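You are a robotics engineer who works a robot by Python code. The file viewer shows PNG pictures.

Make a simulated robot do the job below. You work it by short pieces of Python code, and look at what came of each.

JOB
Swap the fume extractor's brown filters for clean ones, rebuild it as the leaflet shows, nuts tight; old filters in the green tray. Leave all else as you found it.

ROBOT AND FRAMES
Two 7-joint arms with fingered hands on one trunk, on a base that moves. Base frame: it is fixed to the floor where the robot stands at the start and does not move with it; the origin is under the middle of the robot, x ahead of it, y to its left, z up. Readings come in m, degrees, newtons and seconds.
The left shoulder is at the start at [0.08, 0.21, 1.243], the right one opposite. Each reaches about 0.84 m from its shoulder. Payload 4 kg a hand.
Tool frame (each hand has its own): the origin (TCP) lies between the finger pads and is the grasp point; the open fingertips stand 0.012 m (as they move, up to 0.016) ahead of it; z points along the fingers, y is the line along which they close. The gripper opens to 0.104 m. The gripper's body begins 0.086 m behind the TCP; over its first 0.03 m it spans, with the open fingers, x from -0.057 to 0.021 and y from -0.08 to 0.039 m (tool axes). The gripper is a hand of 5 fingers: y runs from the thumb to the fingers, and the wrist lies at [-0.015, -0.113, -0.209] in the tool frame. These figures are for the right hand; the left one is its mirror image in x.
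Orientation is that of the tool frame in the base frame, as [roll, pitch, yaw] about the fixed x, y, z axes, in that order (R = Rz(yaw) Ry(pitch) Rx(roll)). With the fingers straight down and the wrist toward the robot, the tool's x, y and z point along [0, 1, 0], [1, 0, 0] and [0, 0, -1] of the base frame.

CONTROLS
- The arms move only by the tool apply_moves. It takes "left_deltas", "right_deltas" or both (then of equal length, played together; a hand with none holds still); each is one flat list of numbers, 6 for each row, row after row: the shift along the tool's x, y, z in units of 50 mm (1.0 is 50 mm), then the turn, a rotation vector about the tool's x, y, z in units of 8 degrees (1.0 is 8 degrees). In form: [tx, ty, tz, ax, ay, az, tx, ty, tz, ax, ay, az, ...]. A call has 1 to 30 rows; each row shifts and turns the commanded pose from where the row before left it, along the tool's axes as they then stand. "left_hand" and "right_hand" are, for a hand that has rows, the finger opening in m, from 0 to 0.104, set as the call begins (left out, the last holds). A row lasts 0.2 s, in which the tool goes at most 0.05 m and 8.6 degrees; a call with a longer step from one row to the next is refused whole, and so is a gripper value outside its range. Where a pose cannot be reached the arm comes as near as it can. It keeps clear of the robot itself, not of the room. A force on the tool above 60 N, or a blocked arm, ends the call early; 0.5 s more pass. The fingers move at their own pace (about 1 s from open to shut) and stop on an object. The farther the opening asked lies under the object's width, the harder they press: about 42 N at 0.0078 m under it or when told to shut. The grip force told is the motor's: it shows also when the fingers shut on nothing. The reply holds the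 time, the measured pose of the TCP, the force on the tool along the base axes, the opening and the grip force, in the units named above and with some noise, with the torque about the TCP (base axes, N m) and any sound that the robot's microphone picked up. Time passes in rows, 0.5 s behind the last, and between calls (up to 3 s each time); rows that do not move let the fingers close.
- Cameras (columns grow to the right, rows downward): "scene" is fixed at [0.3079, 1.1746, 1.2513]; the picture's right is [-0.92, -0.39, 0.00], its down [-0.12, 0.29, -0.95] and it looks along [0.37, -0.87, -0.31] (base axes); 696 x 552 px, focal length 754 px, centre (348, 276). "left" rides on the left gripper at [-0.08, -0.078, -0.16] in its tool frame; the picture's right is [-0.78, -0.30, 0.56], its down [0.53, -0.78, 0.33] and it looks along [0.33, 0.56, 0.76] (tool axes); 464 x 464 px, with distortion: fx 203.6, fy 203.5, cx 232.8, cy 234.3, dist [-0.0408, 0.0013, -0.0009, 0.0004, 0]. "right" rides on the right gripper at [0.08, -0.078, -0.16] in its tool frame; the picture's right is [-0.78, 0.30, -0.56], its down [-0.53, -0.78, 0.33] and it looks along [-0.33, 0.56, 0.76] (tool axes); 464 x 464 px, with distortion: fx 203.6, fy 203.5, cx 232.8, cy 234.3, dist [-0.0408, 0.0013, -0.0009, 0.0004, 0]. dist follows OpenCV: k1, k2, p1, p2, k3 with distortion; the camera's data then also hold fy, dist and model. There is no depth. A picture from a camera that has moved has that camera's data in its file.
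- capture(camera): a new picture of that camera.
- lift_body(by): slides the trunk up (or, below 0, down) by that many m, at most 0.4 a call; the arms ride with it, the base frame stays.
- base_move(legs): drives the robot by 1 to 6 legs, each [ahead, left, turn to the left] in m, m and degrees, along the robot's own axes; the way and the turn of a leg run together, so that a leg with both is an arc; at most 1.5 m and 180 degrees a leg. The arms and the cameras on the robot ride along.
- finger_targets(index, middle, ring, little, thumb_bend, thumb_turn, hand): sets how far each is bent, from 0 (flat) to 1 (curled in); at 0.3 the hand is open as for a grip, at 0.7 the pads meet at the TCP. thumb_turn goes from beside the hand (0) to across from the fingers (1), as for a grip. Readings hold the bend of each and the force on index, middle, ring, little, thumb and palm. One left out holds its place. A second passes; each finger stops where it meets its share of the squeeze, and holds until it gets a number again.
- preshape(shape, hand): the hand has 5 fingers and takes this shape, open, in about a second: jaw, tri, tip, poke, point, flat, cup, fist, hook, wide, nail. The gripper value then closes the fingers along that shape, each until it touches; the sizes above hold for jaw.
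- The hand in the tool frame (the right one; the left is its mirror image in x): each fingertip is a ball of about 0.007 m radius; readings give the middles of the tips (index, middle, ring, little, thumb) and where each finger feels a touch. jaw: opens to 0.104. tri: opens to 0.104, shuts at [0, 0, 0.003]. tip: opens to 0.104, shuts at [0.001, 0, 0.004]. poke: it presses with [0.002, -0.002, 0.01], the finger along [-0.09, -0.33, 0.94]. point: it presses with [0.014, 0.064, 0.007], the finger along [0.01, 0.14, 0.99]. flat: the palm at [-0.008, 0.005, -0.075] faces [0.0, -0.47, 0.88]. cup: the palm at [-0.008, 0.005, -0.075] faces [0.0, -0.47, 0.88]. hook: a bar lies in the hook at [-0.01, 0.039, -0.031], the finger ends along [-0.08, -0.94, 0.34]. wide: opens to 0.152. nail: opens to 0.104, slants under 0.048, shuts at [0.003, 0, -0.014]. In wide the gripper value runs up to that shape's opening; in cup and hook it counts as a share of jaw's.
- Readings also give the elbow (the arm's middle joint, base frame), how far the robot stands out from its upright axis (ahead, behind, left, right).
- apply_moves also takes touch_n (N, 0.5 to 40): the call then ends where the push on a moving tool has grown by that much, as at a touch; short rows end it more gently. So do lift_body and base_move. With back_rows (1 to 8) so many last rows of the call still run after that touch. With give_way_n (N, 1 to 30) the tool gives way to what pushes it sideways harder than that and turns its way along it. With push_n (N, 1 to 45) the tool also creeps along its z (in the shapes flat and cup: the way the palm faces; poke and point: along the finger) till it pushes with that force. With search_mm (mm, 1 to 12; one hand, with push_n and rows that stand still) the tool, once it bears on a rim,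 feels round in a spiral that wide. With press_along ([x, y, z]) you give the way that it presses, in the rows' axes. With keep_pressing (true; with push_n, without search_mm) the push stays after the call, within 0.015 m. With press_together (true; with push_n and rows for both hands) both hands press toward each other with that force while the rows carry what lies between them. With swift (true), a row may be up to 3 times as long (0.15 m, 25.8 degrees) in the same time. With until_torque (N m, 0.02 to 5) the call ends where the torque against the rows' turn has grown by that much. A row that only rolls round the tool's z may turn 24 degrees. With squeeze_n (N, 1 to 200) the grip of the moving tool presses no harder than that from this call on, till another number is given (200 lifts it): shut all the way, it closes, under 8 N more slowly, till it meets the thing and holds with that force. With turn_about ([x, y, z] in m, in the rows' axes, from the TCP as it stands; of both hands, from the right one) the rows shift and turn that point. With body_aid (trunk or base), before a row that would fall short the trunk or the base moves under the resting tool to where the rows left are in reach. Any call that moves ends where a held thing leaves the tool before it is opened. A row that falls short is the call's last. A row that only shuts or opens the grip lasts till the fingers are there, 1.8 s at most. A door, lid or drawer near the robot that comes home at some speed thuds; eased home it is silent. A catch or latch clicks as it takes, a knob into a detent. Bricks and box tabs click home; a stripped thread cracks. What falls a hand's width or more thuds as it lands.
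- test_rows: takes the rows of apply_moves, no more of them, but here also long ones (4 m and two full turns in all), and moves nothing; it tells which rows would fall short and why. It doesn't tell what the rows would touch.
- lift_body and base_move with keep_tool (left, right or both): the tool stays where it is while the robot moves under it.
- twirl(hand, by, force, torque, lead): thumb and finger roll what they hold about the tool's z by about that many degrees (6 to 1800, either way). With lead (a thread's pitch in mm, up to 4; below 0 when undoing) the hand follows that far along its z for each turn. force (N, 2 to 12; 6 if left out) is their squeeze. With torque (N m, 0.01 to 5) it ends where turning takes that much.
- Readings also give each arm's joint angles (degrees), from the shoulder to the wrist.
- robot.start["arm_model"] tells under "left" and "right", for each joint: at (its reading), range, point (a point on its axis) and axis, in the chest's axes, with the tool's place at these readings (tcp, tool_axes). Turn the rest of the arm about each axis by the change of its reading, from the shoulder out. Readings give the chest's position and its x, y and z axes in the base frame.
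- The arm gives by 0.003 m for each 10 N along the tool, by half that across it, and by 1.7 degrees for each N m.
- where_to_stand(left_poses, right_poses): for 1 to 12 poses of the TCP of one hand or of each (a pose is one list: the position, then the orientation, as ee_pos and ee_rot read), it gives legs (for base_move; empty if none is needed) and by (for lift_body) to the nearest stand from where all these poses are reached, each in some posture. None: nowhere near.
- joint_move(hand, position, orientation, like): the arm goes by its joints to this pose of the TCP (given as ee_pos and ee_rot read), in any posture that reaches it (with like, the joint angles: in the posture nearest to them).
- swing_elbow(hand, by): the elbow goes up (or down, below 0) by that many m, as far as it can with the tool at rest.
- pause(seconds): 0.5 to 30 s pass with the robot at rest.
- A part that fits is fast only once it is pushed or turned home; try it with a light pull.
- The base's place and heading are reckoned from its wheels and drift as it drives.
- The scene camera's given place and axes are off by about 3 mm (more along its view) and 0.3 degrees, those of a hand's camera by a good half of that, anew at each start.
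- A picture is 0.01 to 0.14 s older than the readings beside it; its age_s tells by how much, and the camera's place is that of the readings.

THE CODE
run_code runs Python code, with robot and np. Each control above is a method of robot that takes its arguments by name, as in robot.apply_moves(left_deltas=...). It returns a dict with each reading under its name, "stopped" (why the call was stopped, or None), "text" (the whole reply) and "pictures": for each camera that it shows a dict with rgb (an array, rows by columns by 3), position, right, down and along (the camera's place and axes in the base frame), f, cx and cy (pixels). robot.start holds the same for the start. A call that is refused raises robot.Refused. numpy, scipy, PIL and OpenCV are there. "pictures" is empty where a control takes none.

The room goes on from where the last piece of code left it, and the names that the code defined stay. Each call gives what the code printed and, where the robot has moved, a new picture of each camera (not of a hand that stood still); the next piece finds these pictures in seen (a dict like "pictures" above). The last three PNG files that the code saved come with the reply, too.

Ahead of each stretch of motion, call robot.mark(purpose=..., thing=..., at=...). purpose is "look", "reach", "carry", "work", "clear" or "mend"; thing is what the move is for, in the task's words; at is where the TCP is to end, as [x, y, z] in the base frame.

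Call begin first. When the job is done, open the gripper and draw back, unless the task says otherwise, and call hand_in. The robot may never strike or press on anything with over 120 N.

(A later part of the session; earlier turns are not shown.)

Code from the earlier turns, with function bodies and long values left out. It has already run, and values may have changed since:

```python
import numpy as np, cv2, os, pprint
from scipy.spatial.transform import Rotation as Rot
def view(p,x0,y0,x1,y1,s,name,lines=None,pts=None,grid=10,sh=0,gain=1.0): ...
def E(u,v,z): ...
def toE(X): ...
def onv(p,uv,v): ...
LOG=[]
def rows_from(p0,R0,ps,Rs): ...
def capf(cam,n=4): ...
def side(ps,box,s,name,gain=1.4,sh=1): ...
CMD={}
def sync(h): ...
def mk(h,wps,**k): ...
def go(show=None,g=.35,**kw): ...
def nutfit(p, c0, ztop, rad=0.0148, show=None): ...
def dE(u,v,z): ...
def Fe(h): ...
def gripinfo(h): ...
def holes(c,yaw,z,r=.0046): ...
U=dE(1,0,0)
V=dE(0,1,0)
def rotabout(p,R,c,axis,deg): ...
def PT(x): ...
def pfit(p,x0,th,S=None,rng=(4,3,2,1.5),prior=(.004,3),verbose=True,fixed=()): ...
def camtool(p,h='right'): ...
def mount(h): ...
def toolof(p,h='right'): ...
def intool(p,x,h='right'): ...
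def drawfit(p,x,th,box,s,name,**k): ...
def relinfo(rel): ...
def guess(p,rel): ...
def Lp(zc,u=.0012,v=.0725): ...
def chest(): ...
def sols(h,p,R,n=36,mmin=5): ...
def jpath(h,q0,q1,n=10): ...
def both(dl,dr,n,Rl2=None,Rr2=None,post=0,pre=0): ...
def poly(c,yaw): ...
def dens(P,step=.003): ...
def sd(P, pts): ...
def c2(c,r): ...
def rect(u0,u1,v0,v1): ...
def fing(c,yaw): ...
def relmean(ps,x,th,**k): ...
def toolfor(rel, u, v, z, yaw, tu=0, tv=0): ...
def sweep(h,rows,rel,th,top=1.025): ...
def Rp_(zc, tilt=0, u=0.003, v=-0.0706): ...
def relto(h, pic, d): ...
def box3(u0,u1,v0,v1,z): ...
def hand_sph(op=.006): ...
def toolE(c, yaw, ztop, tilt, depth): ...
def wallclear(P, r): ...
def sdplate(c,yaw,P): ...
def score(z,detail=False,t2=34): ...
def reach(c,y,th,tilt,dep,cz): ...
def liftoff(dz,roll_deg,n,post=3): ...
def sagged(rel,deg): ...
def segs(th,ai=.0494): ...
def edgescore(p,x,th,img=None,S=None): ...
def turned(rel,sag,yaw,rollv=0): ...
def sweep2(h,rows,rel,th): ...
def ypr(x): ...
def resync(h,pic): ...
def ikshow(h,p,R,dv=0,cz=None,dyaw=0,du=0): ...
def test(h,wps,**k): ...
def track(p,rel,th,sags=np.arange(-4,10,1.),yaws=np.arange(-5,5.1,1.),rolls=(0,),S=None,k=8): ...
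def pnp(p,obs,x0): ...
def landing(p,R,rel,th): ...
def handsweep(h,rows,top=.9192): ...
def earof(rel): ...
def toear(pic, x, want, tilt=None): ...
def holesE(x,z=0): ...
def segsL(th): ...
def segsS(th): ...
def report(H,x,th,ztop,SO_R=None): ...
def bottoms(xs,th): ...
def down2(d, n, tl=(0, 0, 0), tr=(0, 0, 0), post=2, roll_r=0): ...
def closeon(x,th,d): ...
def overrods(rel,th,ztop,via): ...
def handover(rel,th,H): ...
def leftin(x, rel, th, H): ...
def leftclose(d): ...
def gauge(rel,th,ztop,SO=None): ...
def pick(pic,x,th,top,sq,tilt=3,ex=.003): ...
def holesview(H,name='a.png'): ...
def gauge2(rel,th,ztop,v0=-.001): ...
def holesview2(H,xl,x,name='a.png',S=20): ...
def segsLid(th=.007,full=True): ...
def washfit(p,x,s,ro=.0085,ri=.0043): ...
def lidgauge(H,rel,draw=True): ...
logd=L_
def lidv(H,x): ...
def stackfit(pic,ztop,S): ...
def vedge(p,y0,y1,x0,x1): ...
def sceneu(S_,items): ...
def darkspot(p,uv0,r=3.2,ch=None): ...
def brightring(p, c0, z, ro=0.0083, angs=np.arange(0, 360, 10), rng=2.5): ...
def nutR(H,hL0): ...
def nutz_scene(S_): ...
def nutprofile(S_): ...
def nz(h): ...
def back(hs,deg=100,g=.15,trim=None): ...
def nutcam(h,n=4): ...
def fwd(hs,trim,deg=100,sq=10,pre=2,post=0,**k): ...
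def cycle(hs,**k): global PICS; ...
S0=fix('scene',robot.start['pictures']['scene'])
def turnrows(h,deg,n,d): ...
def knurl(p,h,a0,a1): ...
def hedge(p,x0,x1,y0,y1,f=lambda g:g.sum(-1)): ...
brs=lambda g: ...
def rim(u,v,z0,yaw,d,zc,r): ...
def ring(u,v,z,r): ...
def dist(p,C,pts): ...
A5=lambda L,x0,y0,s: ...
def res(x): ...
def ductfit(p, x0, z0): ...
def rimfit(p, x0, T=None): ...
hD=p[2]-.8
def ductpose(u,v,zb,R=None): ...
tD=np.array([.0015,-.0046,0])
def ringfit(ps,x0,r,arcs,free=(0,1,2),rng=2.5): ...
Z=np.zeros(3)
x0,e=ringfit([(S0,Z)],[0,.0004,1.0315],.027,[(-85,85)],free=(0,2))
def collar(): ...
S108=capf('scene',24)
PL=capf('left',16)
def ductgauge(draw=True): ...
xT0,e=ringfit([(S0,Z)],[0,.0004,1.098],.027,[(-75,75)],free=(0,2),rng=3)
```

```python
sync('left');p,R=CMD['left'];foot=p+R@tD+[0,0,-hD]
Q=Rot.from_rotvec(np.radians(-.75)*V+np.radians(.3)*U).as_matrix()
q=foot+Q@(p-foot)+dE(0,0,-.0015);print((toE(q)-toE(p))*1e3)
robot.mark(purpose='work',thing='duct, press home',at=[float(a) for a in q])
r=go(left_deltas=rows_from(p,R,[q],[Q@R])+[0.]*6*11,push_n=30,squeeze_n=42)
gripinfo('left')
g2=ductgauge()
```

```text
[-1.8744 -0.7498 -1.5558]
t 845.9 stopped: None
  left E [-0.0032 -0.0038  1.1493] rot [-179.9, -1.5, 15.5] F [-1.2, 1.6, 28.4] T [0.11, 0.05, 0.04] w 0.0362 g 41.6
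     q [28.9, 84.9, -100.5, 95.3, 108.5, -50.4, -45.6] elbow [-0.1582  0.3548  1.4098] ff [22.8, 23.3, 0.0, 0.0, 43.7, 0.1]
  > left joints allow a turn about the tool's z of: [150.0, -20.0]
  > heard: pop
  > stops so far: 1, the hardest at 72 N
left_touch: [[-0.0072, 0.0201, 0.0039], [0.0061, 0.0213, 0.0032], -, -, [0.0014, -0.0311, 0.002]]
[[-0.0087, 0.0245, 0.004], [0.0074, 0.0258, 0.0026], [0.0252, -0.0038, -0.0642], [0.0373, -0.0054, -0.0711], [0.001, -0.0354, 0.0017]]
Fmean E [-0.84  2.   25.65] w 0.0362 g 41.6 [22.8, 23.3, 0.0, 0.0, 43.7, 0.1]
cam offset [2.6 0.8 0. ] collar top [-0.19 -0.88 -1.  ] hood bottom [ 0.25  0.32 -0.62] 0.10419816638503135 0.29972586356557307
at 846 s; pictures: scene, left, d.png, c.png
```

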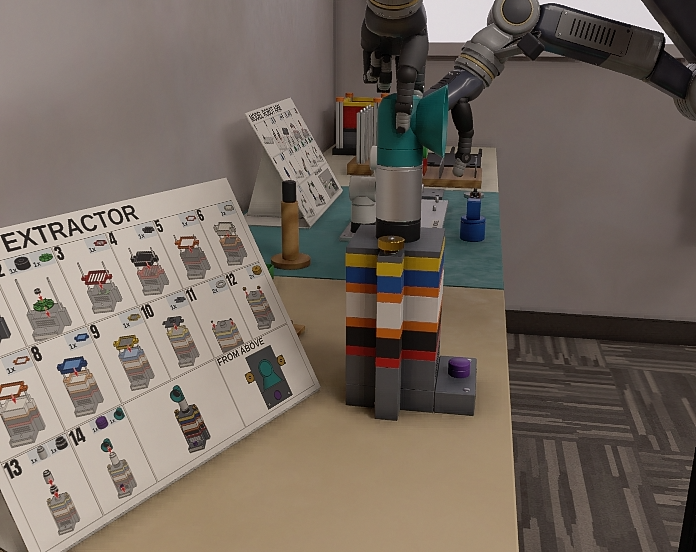

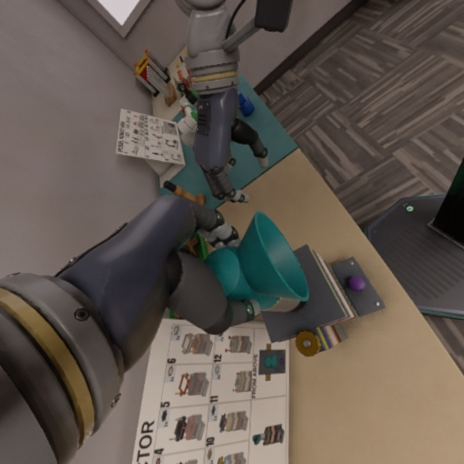

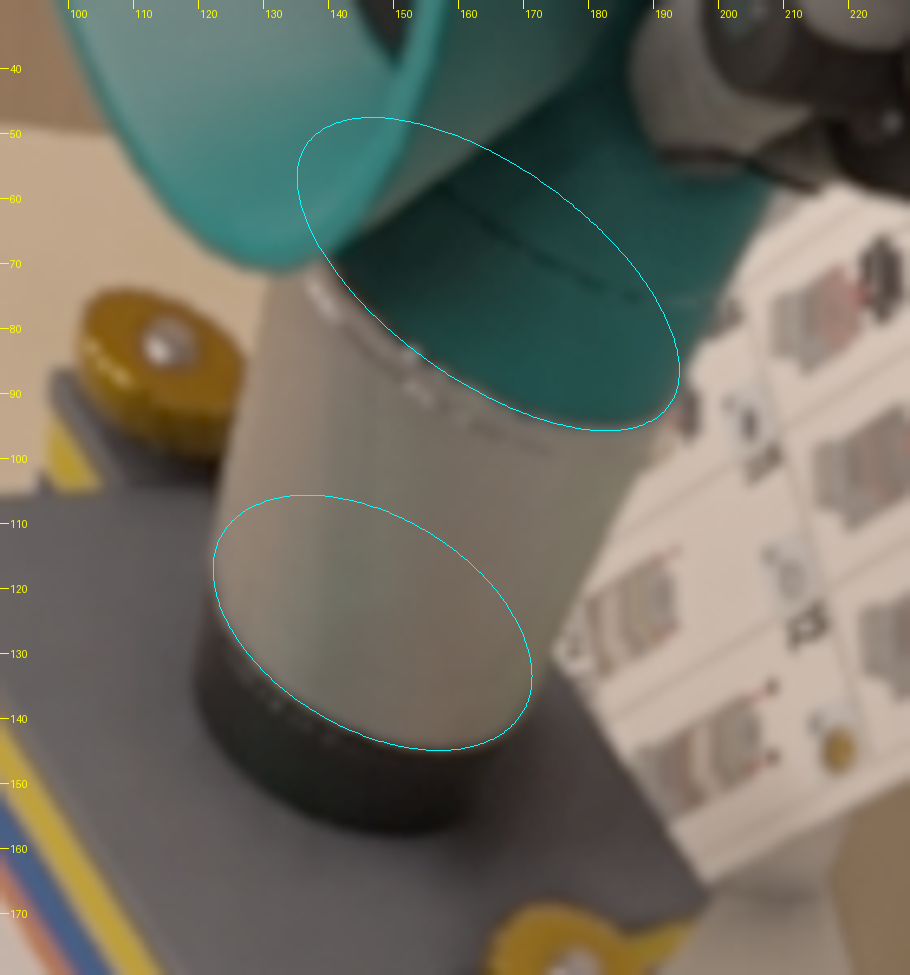

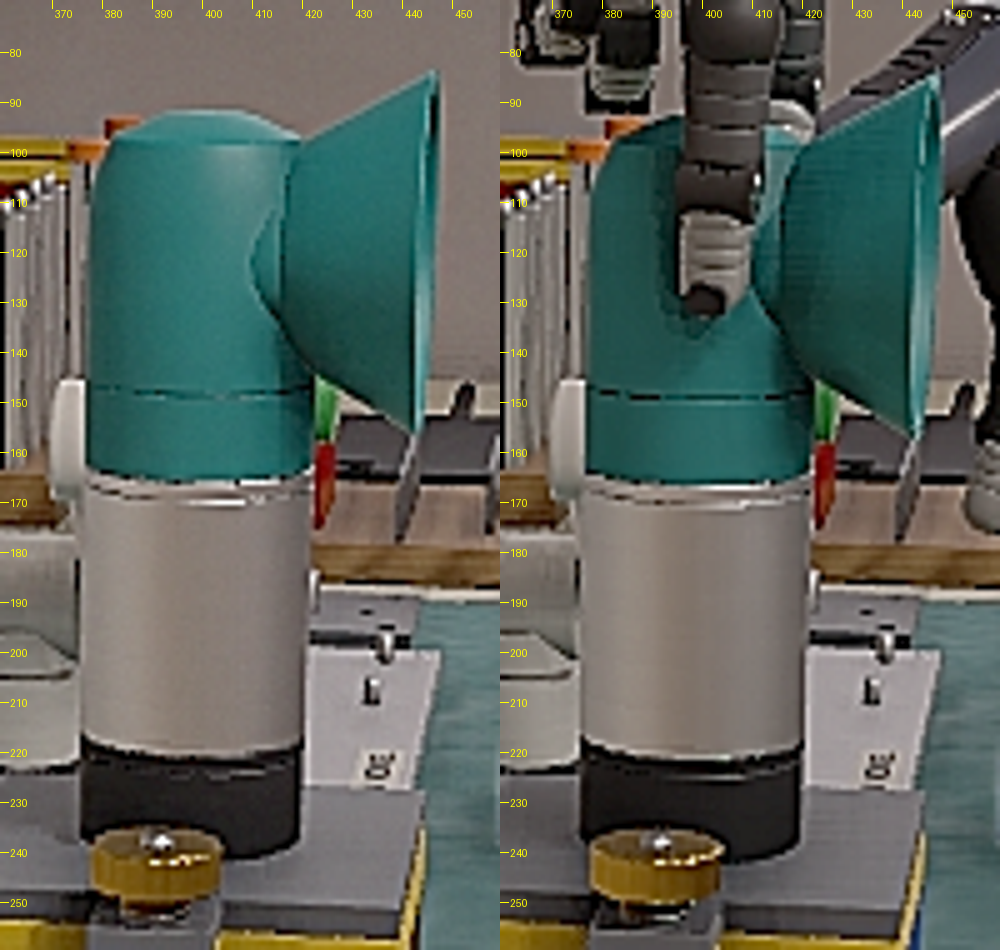

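```python
robot.mark(purpose='work',thing='duct, light pull',at=[float(a) for a in CMD['left'][0]+[0,0,.002]])
r=go(left_deltas=[0,0,-.0035/.05,0,0,0]*3+[0.]*18,g=0);print(Fe('left').round(1))
g3=ductgauge(False)
```

```text
t 847.2 stopped: None
  left E [-0.0015 -0.0029  1.1497] rot [-179.8, -1.2, 15.3] F [-0.9, 1.0, 8.3] T [-0.02, -0.02, 0.06] w 0.0356 g 42.2
     q [28.9, 84.8, -100.0, 95.4, 108.4, -51.1, -45.3] elbow [-0.1593  0.356   1.4044] ff [21.9, 22.8, 0.0, 0.0, 41.6, 0.0]
  > left joints allow a turn about the tool's z of: [150.0, -20.0]
  > stops so far: 1, the hardest at 72 N
    left measured-commanded mm [  2.004    0.8652 -10.0964] deg [ 0.02  0.32 -0.2 ]
[-1.3  1.   9.3]
cam offset [1.8 1.7 0. ] collar top [-0.12 -0.75 -0.98] hood bottom [ 0.28  0.13 -0.65] 0.10022334563086467 0.3097837310844339
at 847 s; pictures: scene
```

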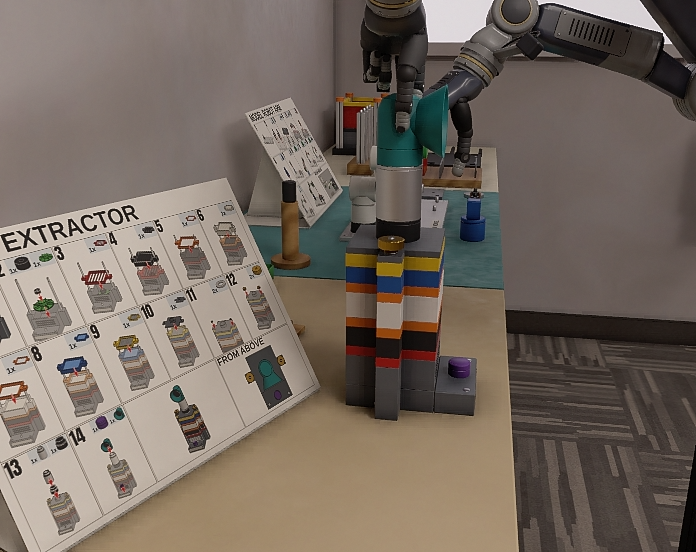

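```python
r=go(left_deltas=[0,0,-.0024/.05,0,0,0]*2+[0,0,-.0011/.05,0,0,0]*2+[0.]*24,g=0);print(Fe('left').round(1))
g4=ductgauge()
```

```text
t 848.9 stopped: None
  left E [-0.0032 -0.0019  1.1538] rot [-179.8, -1.0, 15.2] F [-0.2, -1.2, -1.8] T [-0.1, -0.01, 0.02] w 0.0352 g 41.8
     q [29.2, 85.0, -99.4, 95.7, 108.7, -51.8, -45.3] elbow [-0.1626  0.3577  1.4073] ff [22.2, 22.5, 0.0, 0.0, 39.4, 0.0]
  > left joints allow a turn about the tool's z of: [150.0, -20.0]
  > heard: snap
  > stops so far: 1, the hardest at 72 N
    left measured-commanded mm [  0.4686   1.8951 -12.994 ] deg [-0.04  0.51 -0.3 ]
[ 0.2 -1.1 -1.3]
cam offset [1.5 1.7 0. ] collar top [ 0.02 -0.22  2.23] hood bottom [-0.02  0.86  2.21] 0.19883090472460713 0.20647903561469233
at 849 s; pictures: scene, left, d.png, c.png
```

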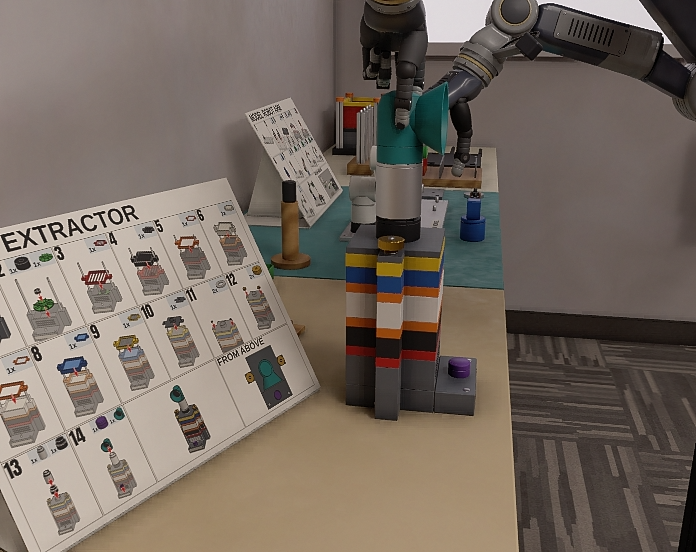

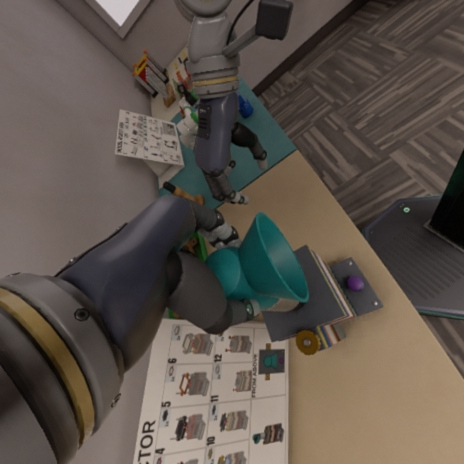

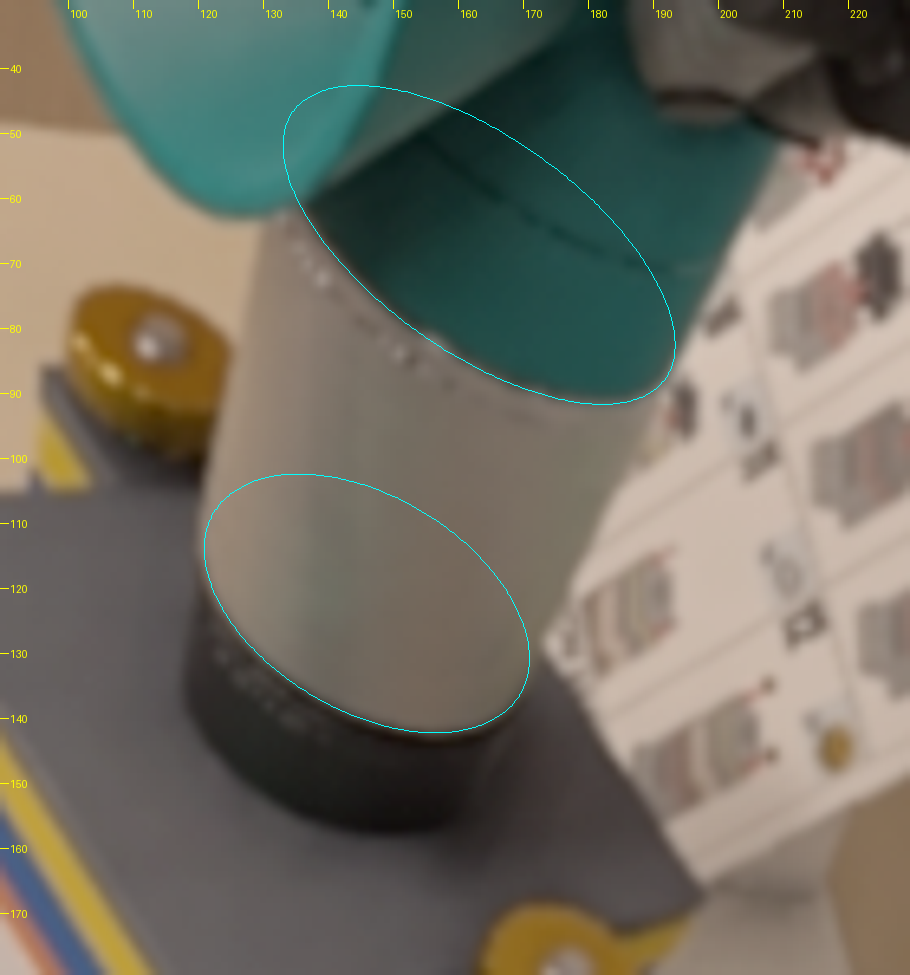

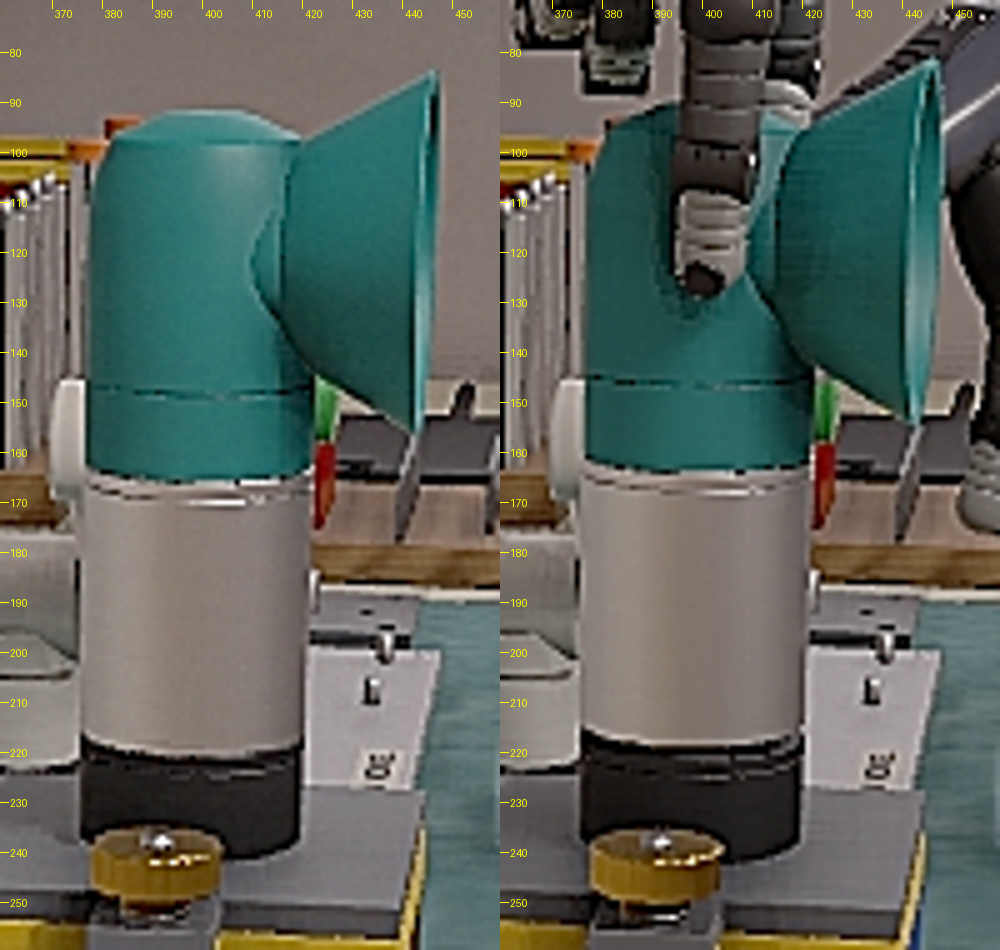

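```python
sync('left');p,R=CMD['left']
robot.mark(purpose='mend',thing='duct tube, lift clear of its collar',at=[float(a) for a in p+[0,0,.017]])
r=go(left_deltas=mk('left',[(p+[0,0,.017],R)],n=4)+[0.]*12,squeeze_n=28,g=.1);print(Fe('left').round(1))
H109={c:capf(c,12) for c in ['right','scene']}
side([S0,H109['scene']],(365,170,430,260),8,'c.png',gain=1.7)
view(H109['right'],90,60,210,180,8,'d.png',gain=1.8)
```

```text
t 850.3 stopped: None
  left E [-0.0015 -0.0022  1.1706] rot [-179.6, -1.0, 15.2] F [-0.2, -0.5, -2.1] T [-0.01, 0.01, -0.02] w 0.0364 g 28.2
     q [29.2, 87.5, -97.9, 96.4, 110.6, -53.0, -44.3] elbow [-0.1582  0.36    1.4184] ff [11.8, 14.6, 0.0, 0.1, 27.3, 0.1]
  > left joints allow a turn about the tool's z of: [150.0, -30.0]
  > stops so far: 1, the hardest at 72 N
    left measured-commanded mm [ 1.6794 -0.2824 -0.2   ] deg [0.19 0.05 0.  ]
[ 0.3  0.  -1.1]
at 850 s; pictures: scene, left, c.png, d.png
```

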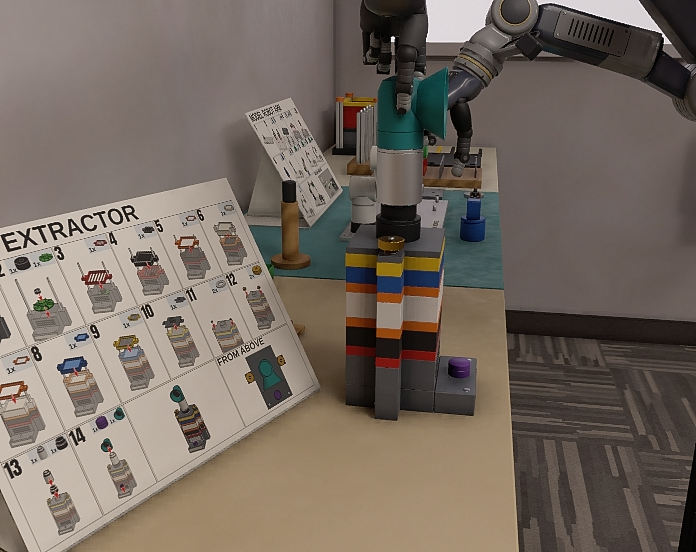

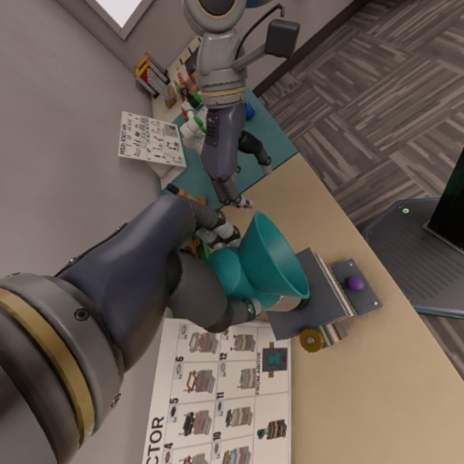

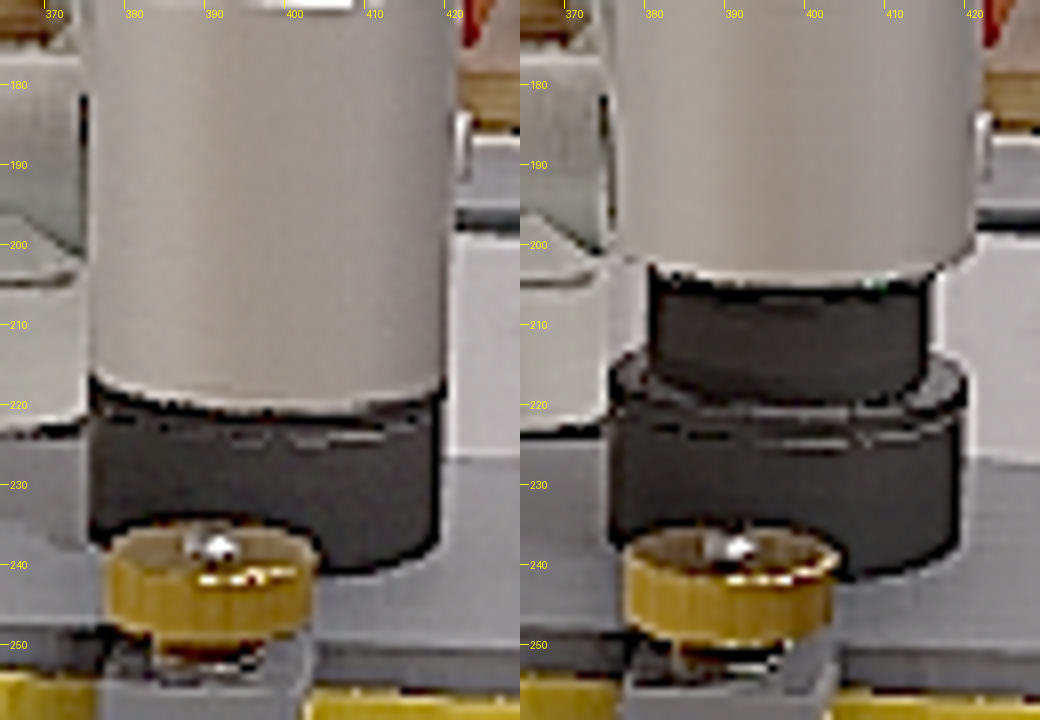

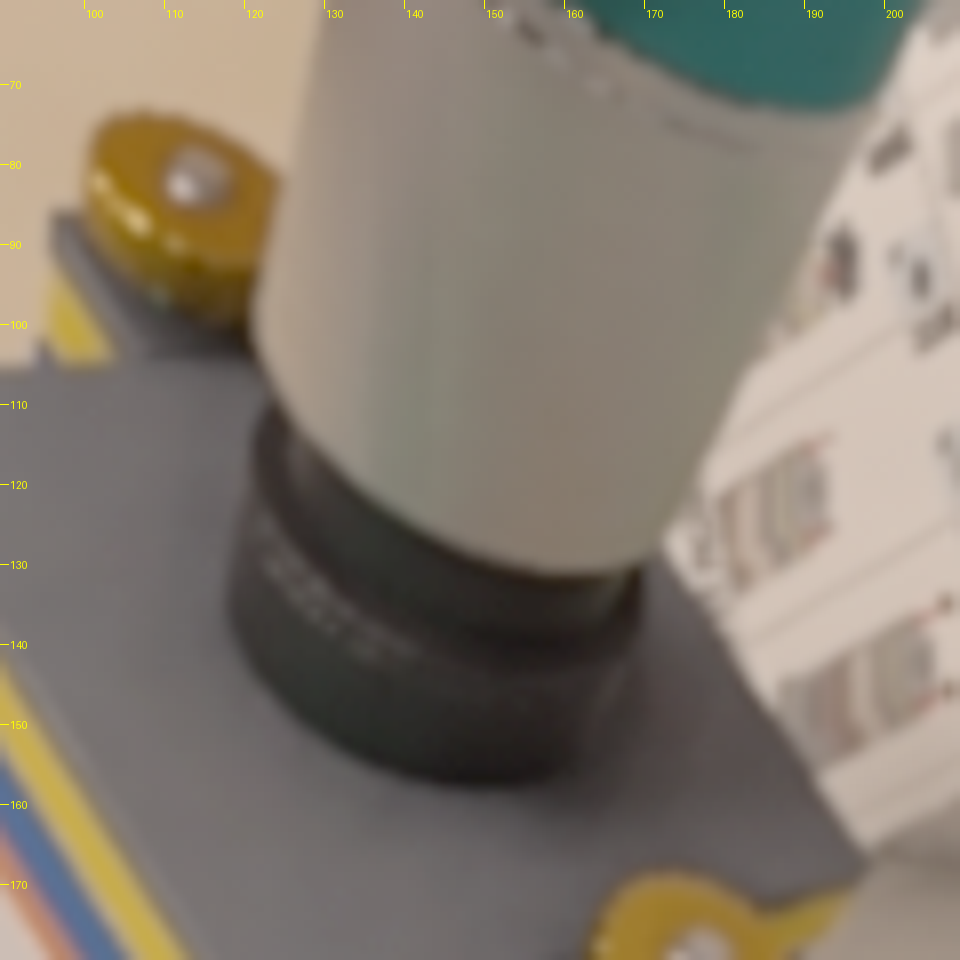

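```python
S_=capf('scene',12);pr=capf('right',12);pl=capf('left',6)
side([S0,S_],(350,50,470,290),4.5,'c.png',gain=1.3)
view(pr,60,0,260,200,5,'d.png',gain=1.5)
view(pl,0,0,464,464,2,'e.png',gain=1.3)
print(x0,xT0,Z)
```

```text
[-0.0005  0.0004  1.0328] [0.0004 0.0004 1.0976] [0. 0. 0.]
at 850 s; pictures: c.png, d.png, e.png
```

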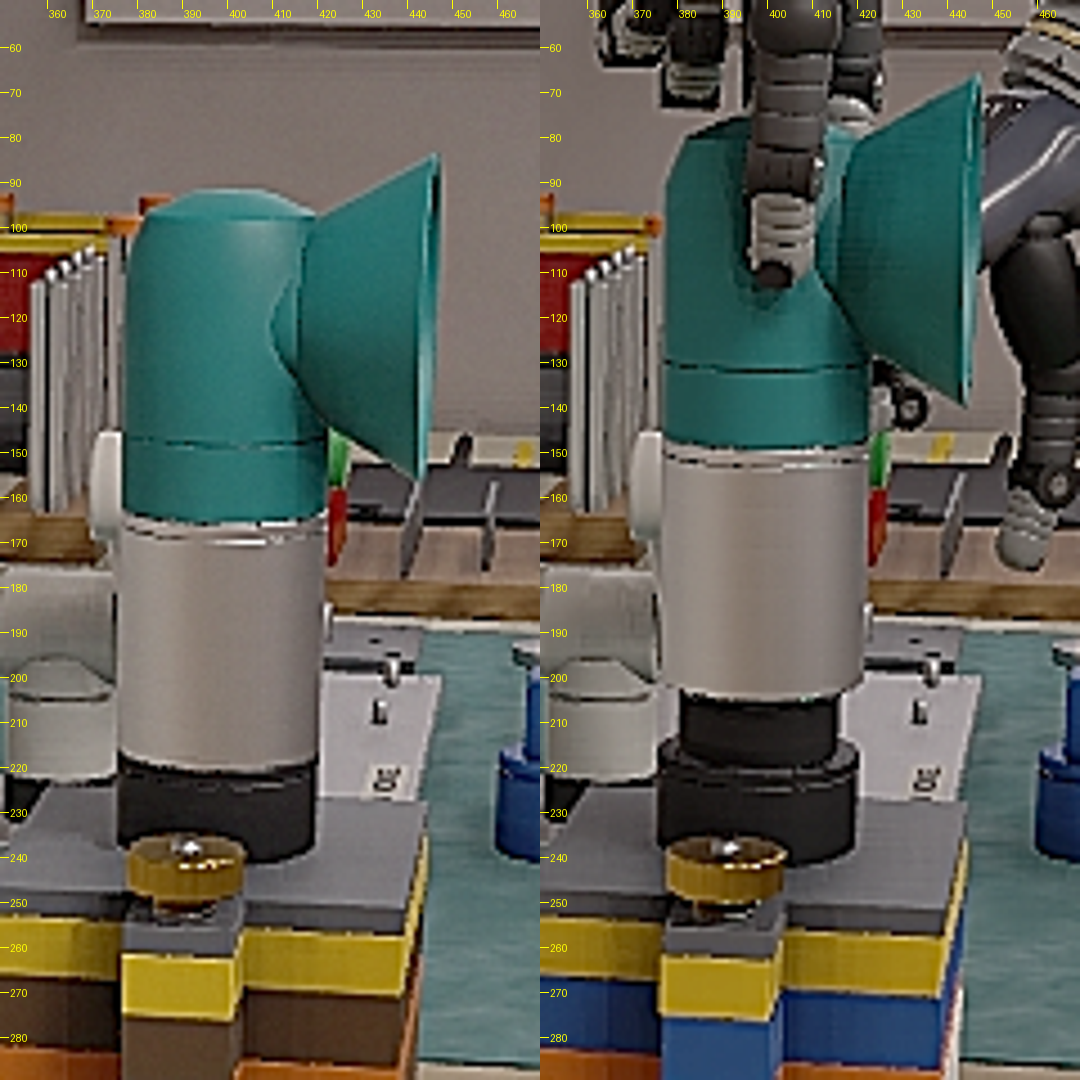

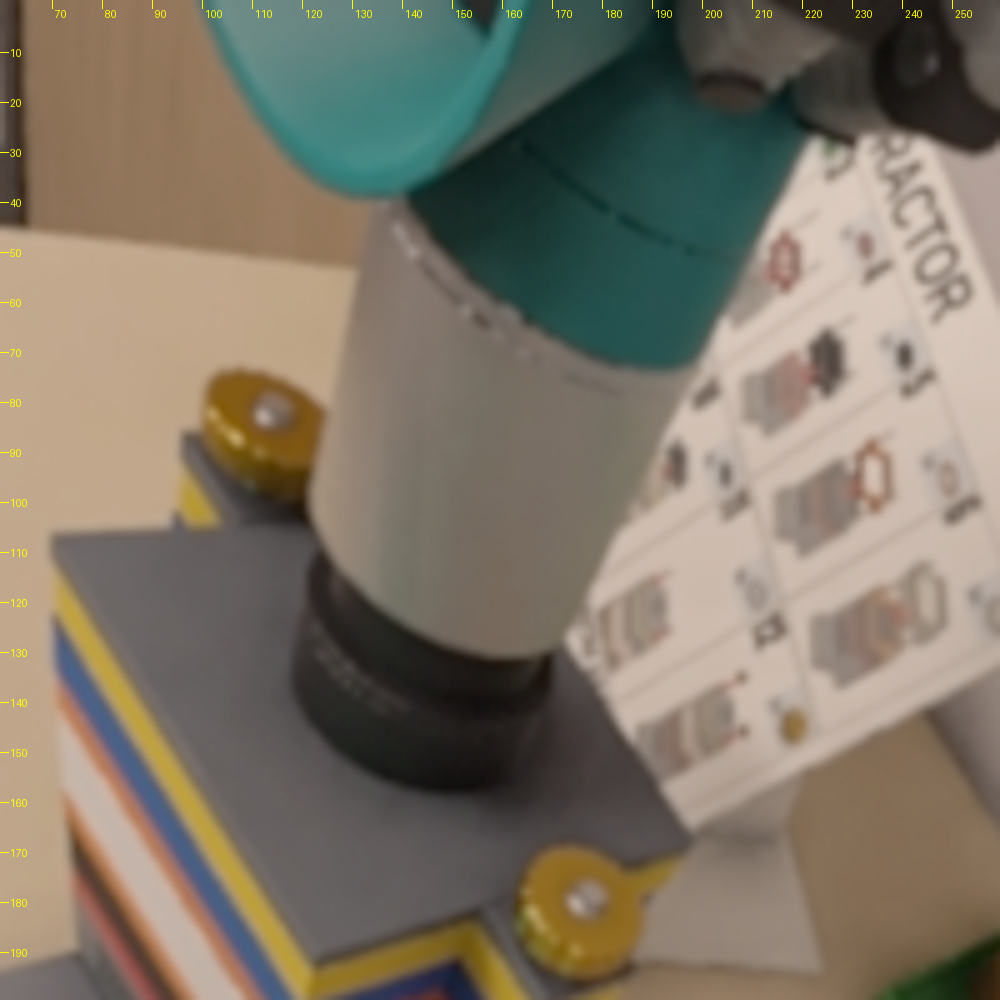

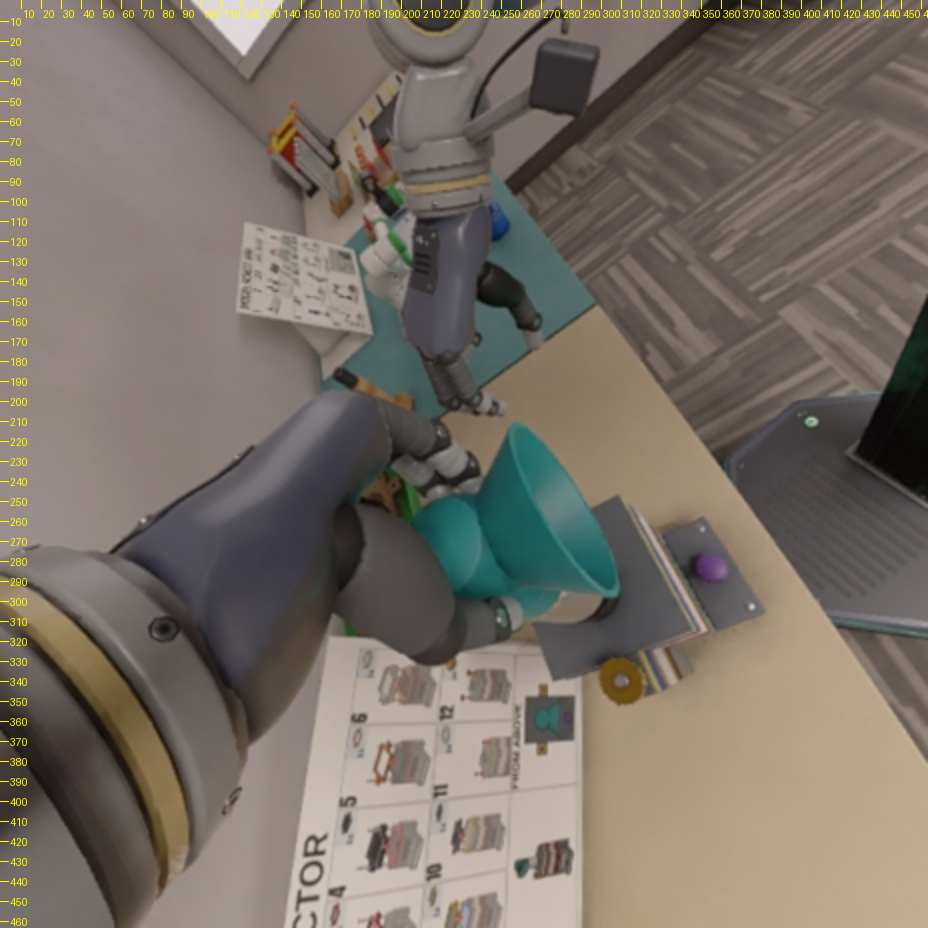

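```python
def ductgauge2(dz,draw=True):
    S_=capf('scene',12);pr=capf('right',12)
    cs=[toE(nutfit(pr,E(.0003,s*.069+.0004,0),1.0215,rad=.0141)[0]) for s in (1,-1)];off=np.r_[np.mean(cs,0)[:2]-[.0001,.0004],0]
    x1,e=ringfit([(S_,Z),(pr,off)],[-.0005,.0004,x0[2]+dz],.027,[(-85,85),(-80,80)],rng=2)
    x3,e3=ringfit([(S_,Z),(pr,off)],[x1[0],x1[1],xT0[2]+x1[2]-x0[2]],.027,[(-75,75),(-75,75)],rng=2)
    print('cam offset',(off*1e3).round(1),'tube bottom',((x1-x0)*1e3).round(2),'hood bottom',((x3-xT0)*1e3).round(2),e,e3)
    if draw:
        view(pr,90,20,230,170,6.5,'d.png',gain=1.5,lines=[ring(*(x1+off),.027),ring(*(x3+off),.027)])
        view(S_,360,130,440,250,8,'c.png',gain=1.4,lines=[ring(*x1,.027),ring(*x3,.027)])
    return x1-x0,x3-xT0
ductgauge2(.0195)
```

```text
cam offset [1.5 1.5 0. ] tube bottom [-0.48  0.77 19.02] hood bottom [-0.21  1.4  19.17] 0.12238658186871373 0.25604598252299826
at 850 s; pictures: d.png, c.png
```

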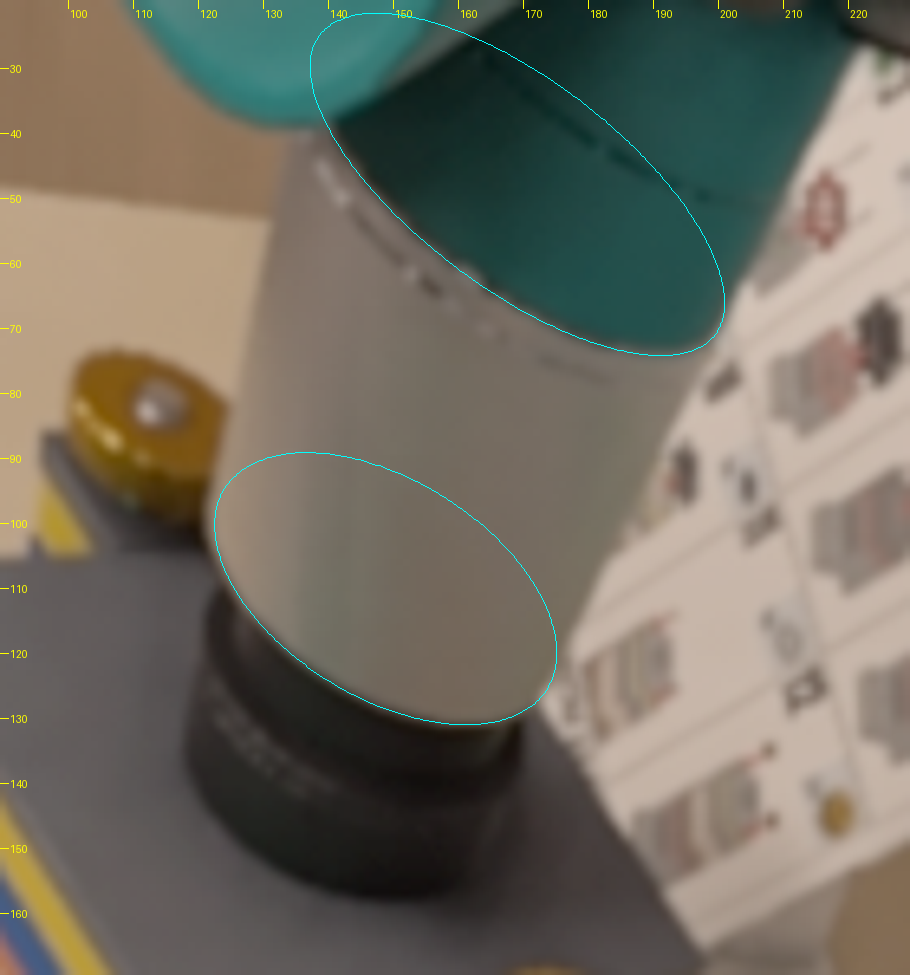

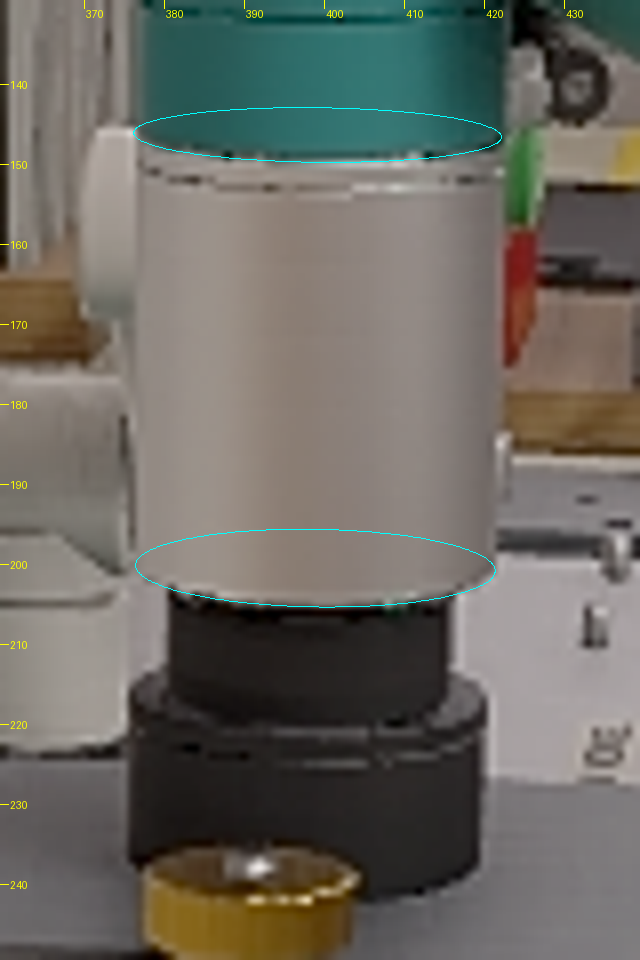

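```python
known=('time_s','left_','right_','trunk travel','robot x','stands out','chest ','left joints','right joints','stops so far')
for i in range(len(LOG)-16,len(LOG)):
    t=LOG[i] or ''
    d={l.split(':')[0]:l.split(':',1)[1] for l in t.split('\n') if ':' in l}
    try:
        p=toE(eval(d['left_ee_pos']))
    except: p=None
    print(i,d.get('time_s'),p,d.get('left_ee_rot'),'F',d.get('left_contact_force'),'Fm',d.get('left_mean force'),'T',d.get('left_ft_torque'),'w',d.get('left_gripper_width'),d.get('left_grasp_force'))
    for l in t.split('\n'):
        if not l.startswith(known): print('     >',l)
print('--- all sounds')
for i,t in enumerate(LOG):
    for l in (t or '').split('\n'):
        if 'heard' in l: print(i,(t.split('\n')[0]),l)
```

```text
250  821.2 [-0.0019  0.0791  1.0225]  [180.0, 0.6, -57.9] F  [2.6, 9.4, 0.5] Fm  [2.58, 10.28, 0.32] T  [0.04, -0.01, 0.15] w  0.0183  23.9
251  821.7 [-0.0019  0.0791  1.0225]  [180.0, 0.6, -57.9] F  [1.6, 11.9, -0.5] Fm  [2.48, 10.57, 0.15] T  [0.0, 0.0, 0.15] w  0.0182  23.6
252  828.2 [-0.0193  0.3755  0.9938]  [179.8, -0.1, 30.7] F  [-0.3, 0.7, 0.4] Fm None T  [0.04, 0.01, 0.02] w  0.079  0.0
253  829.6 [-0.0186  0.3798  0.9444]  [179.6, -0.2, 30.7] F  [0.6, 0.7, 0.0] Fm None T  [-0.02, -0.03, 0.0] w  0.079  0.1
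254  831.4 [-0.0216  0.3789  0.9454]  [179.6, -0.2, 30.7] F  [0.0, -0.9, 0.6] Fm  [-0.09, 0.1, -0.16] T  [-0.02, 0.02, -0.02] w  0.0473  15.4
255  832.0 [-0.0217  0.3792  0.9454]  [179.7, -0.1, 30.7] F  [-0.5, 0.2, -0.2] Fm  [-0.16, 0.06, 0.36] T  [-0.01, 0.04, -0.04] w  0.0416  22.3
256  836.2 [ 0.0012 -0.0031  1.1715]  [180.0, 0.1, 16.0] F  [0.1, 0.3, -2.1] Fm None T  [-0.05, 0.04, 0.0] w  0.0399  21.8
257  838.4 [-0.0007 -0.0013  1.1528]  [179.9, -0.3, 15.2] F  [0.5, -0.1, 0.4] Fm None T  [-0.04, -0.03, -0.01] w  0.04  22.1
258  840.0 [-0.0014 -0.0015  1.1509]  [179.8, -0.4, 15.2] F  [-1.6, 0.3, 12.8] Fm  [-1.87, 0.15, 9.81] T  [0.04, -0.01, 0.01] w  0.0388  28.4
259  840.5 [-0.0014 -0.0015  1.1509]  [179.8, -0.4, 15.2] F  [-3.2, 0.6, 12.6] Fm  [-2.2, 0.21, 12.31] T  [0.0, 0.03, -0.01] w  0.0388  27.5
260  841.6 [-0.0025 -0.0009  1.1513]  [179.8, -0.3, 15.2] F  [-1.2, -0.5, 4.7] Fm  [-0.73, -0.98, 4.07] T  [0.0, 0.0, 0.02] w  0.0384  28.0
261  843.3 [-0.0006 -0.0014  1.1538]  [179.8, -0.2, 15.2] F  [0.2, -0.8, -1.2] Fm  [0.06, -0.19, -1.76] T  [-0.09, -0.02, 0.03] w  0.0378  27.6
262  845.9 [-0.0032 -0.0038  1.1493]  [-179.9, -1.5, 15.5] F  [-1.2, 1.6, 28.4] Fm  [-1.27, 1.76, 25.65] T  [0.11, 0.05, 0.04] w  0.0362  41.6
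     > heard: pop
263  847.2 [-0.0015 -0.0029  1.1497]  [-179.8, -1.2, 15.3] F  [-0.9, 1.0, 8.3] Fm  [-1.51, 0.67, 9.32] T  [-0.02, -0.02, 0.06] w  0.0356  42.2
264  848.9 [-0.0032 -0.0019  1.1538]  [-179.8, -1.0, 15.2] F  [-0.2, -1.2, -1.8] Fm  [0.46, -1.01, -1.34] T  [-0.1, -0.01, 0.02] w  0.0352  41.8
     > heard: snap
265  850.3 [-0.0015 -0.0022  1.1706]  [-179.6, -1.0, 15.2] F  [-0.2, -0.5, -2.1] Fm  [0.25, 0.06, -1.12] T  [-0.01, 0.01, -0.02] w  0.0364  28.2
--- all sounds
8 time_s: 75.5 heard: pop
262 time_s: 845.9 heard: pop
264 time_s: 848.9 heard: snap
at 850 s; pictures: none, as the robot has not moved
```

```python
p,R=CMD['left'];e=toE(p);print(e)
p1=E(e[0]+.0003,e[1]-.0012,e[2]-.002);p2=E(e[0]+.0003,e[1]-.0012,1.1495)
robot.mark(purpose='mend',thing='tube and hood onto the collar',at=[float(x) for x in p2])
rows=mk('left',[(p1,R),(p2,R)],vmax=.004,blend=.001)
print(len(rows)//6)
r=go(left_deltas=rows,touch_n=5)
gripinfo('left')
ductgauge()
```

```text
[-0.0031 -0.0019  1.1708]
8
t 851.7 stopped: stopped in row 5 (left hand): the force on the tool changed by as much as was asked; the commanded pose now lies on the row's line, as far along as the tool got
  left E [-0.0016 -0.0064  1.1663] rot [-179.5, -0.9, 15.2] F [-0.4, 0.4, -1.7] T [-0.03, -0.02, -0.02] w 0.037 g 27.6
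     q [28.9, 86.8, -98.2, 96.2, 109.8, -52.8, -44.1] elbow [-0.1589  0.3594  1.4177] ff [15.1, 15.7, 0.1, 0.0, 28.4, 0.0]
  > left joints allow a turn about the tool's z of: [150.0, -30.0]
  > heard: pop
  > stops so far: 1, the hardest at 72 N
  > stopped in row 5 (left hand): the force on the tool changed by as much as was asked; the commanded pose now lies on the row's line, as far along as the tool got
left_touch: [[-0.0054, 0.0217, 0.0041], [0.0077, 0.0231, 0.0038], -, -, [0.0021, -0.0309, 0.0029]]
[[-0.008, 0.0236, 0.0033], [0.0088, 0.0271, 0.004], [0.0252, -0.0038, -0.0642], [0.0373, -0.0054, -0.0711], [0.0012, -0.0346, 0.0035]]
Fmean E [ 0.26  0.   -1.12] w 0.037 g 27.6 [15.1, 15.7, 0.1, 0.0, 28.4, 0.0]
cam offset [2.7 1.6 0. ] collar top [ 0.36 -0.37 -0.43] hood bottom [-3.11 -4.08 -1.52] 0.3821266460780839 1.498737965827603
at 852 s; pictures: scene, left, d.png, c.png
```

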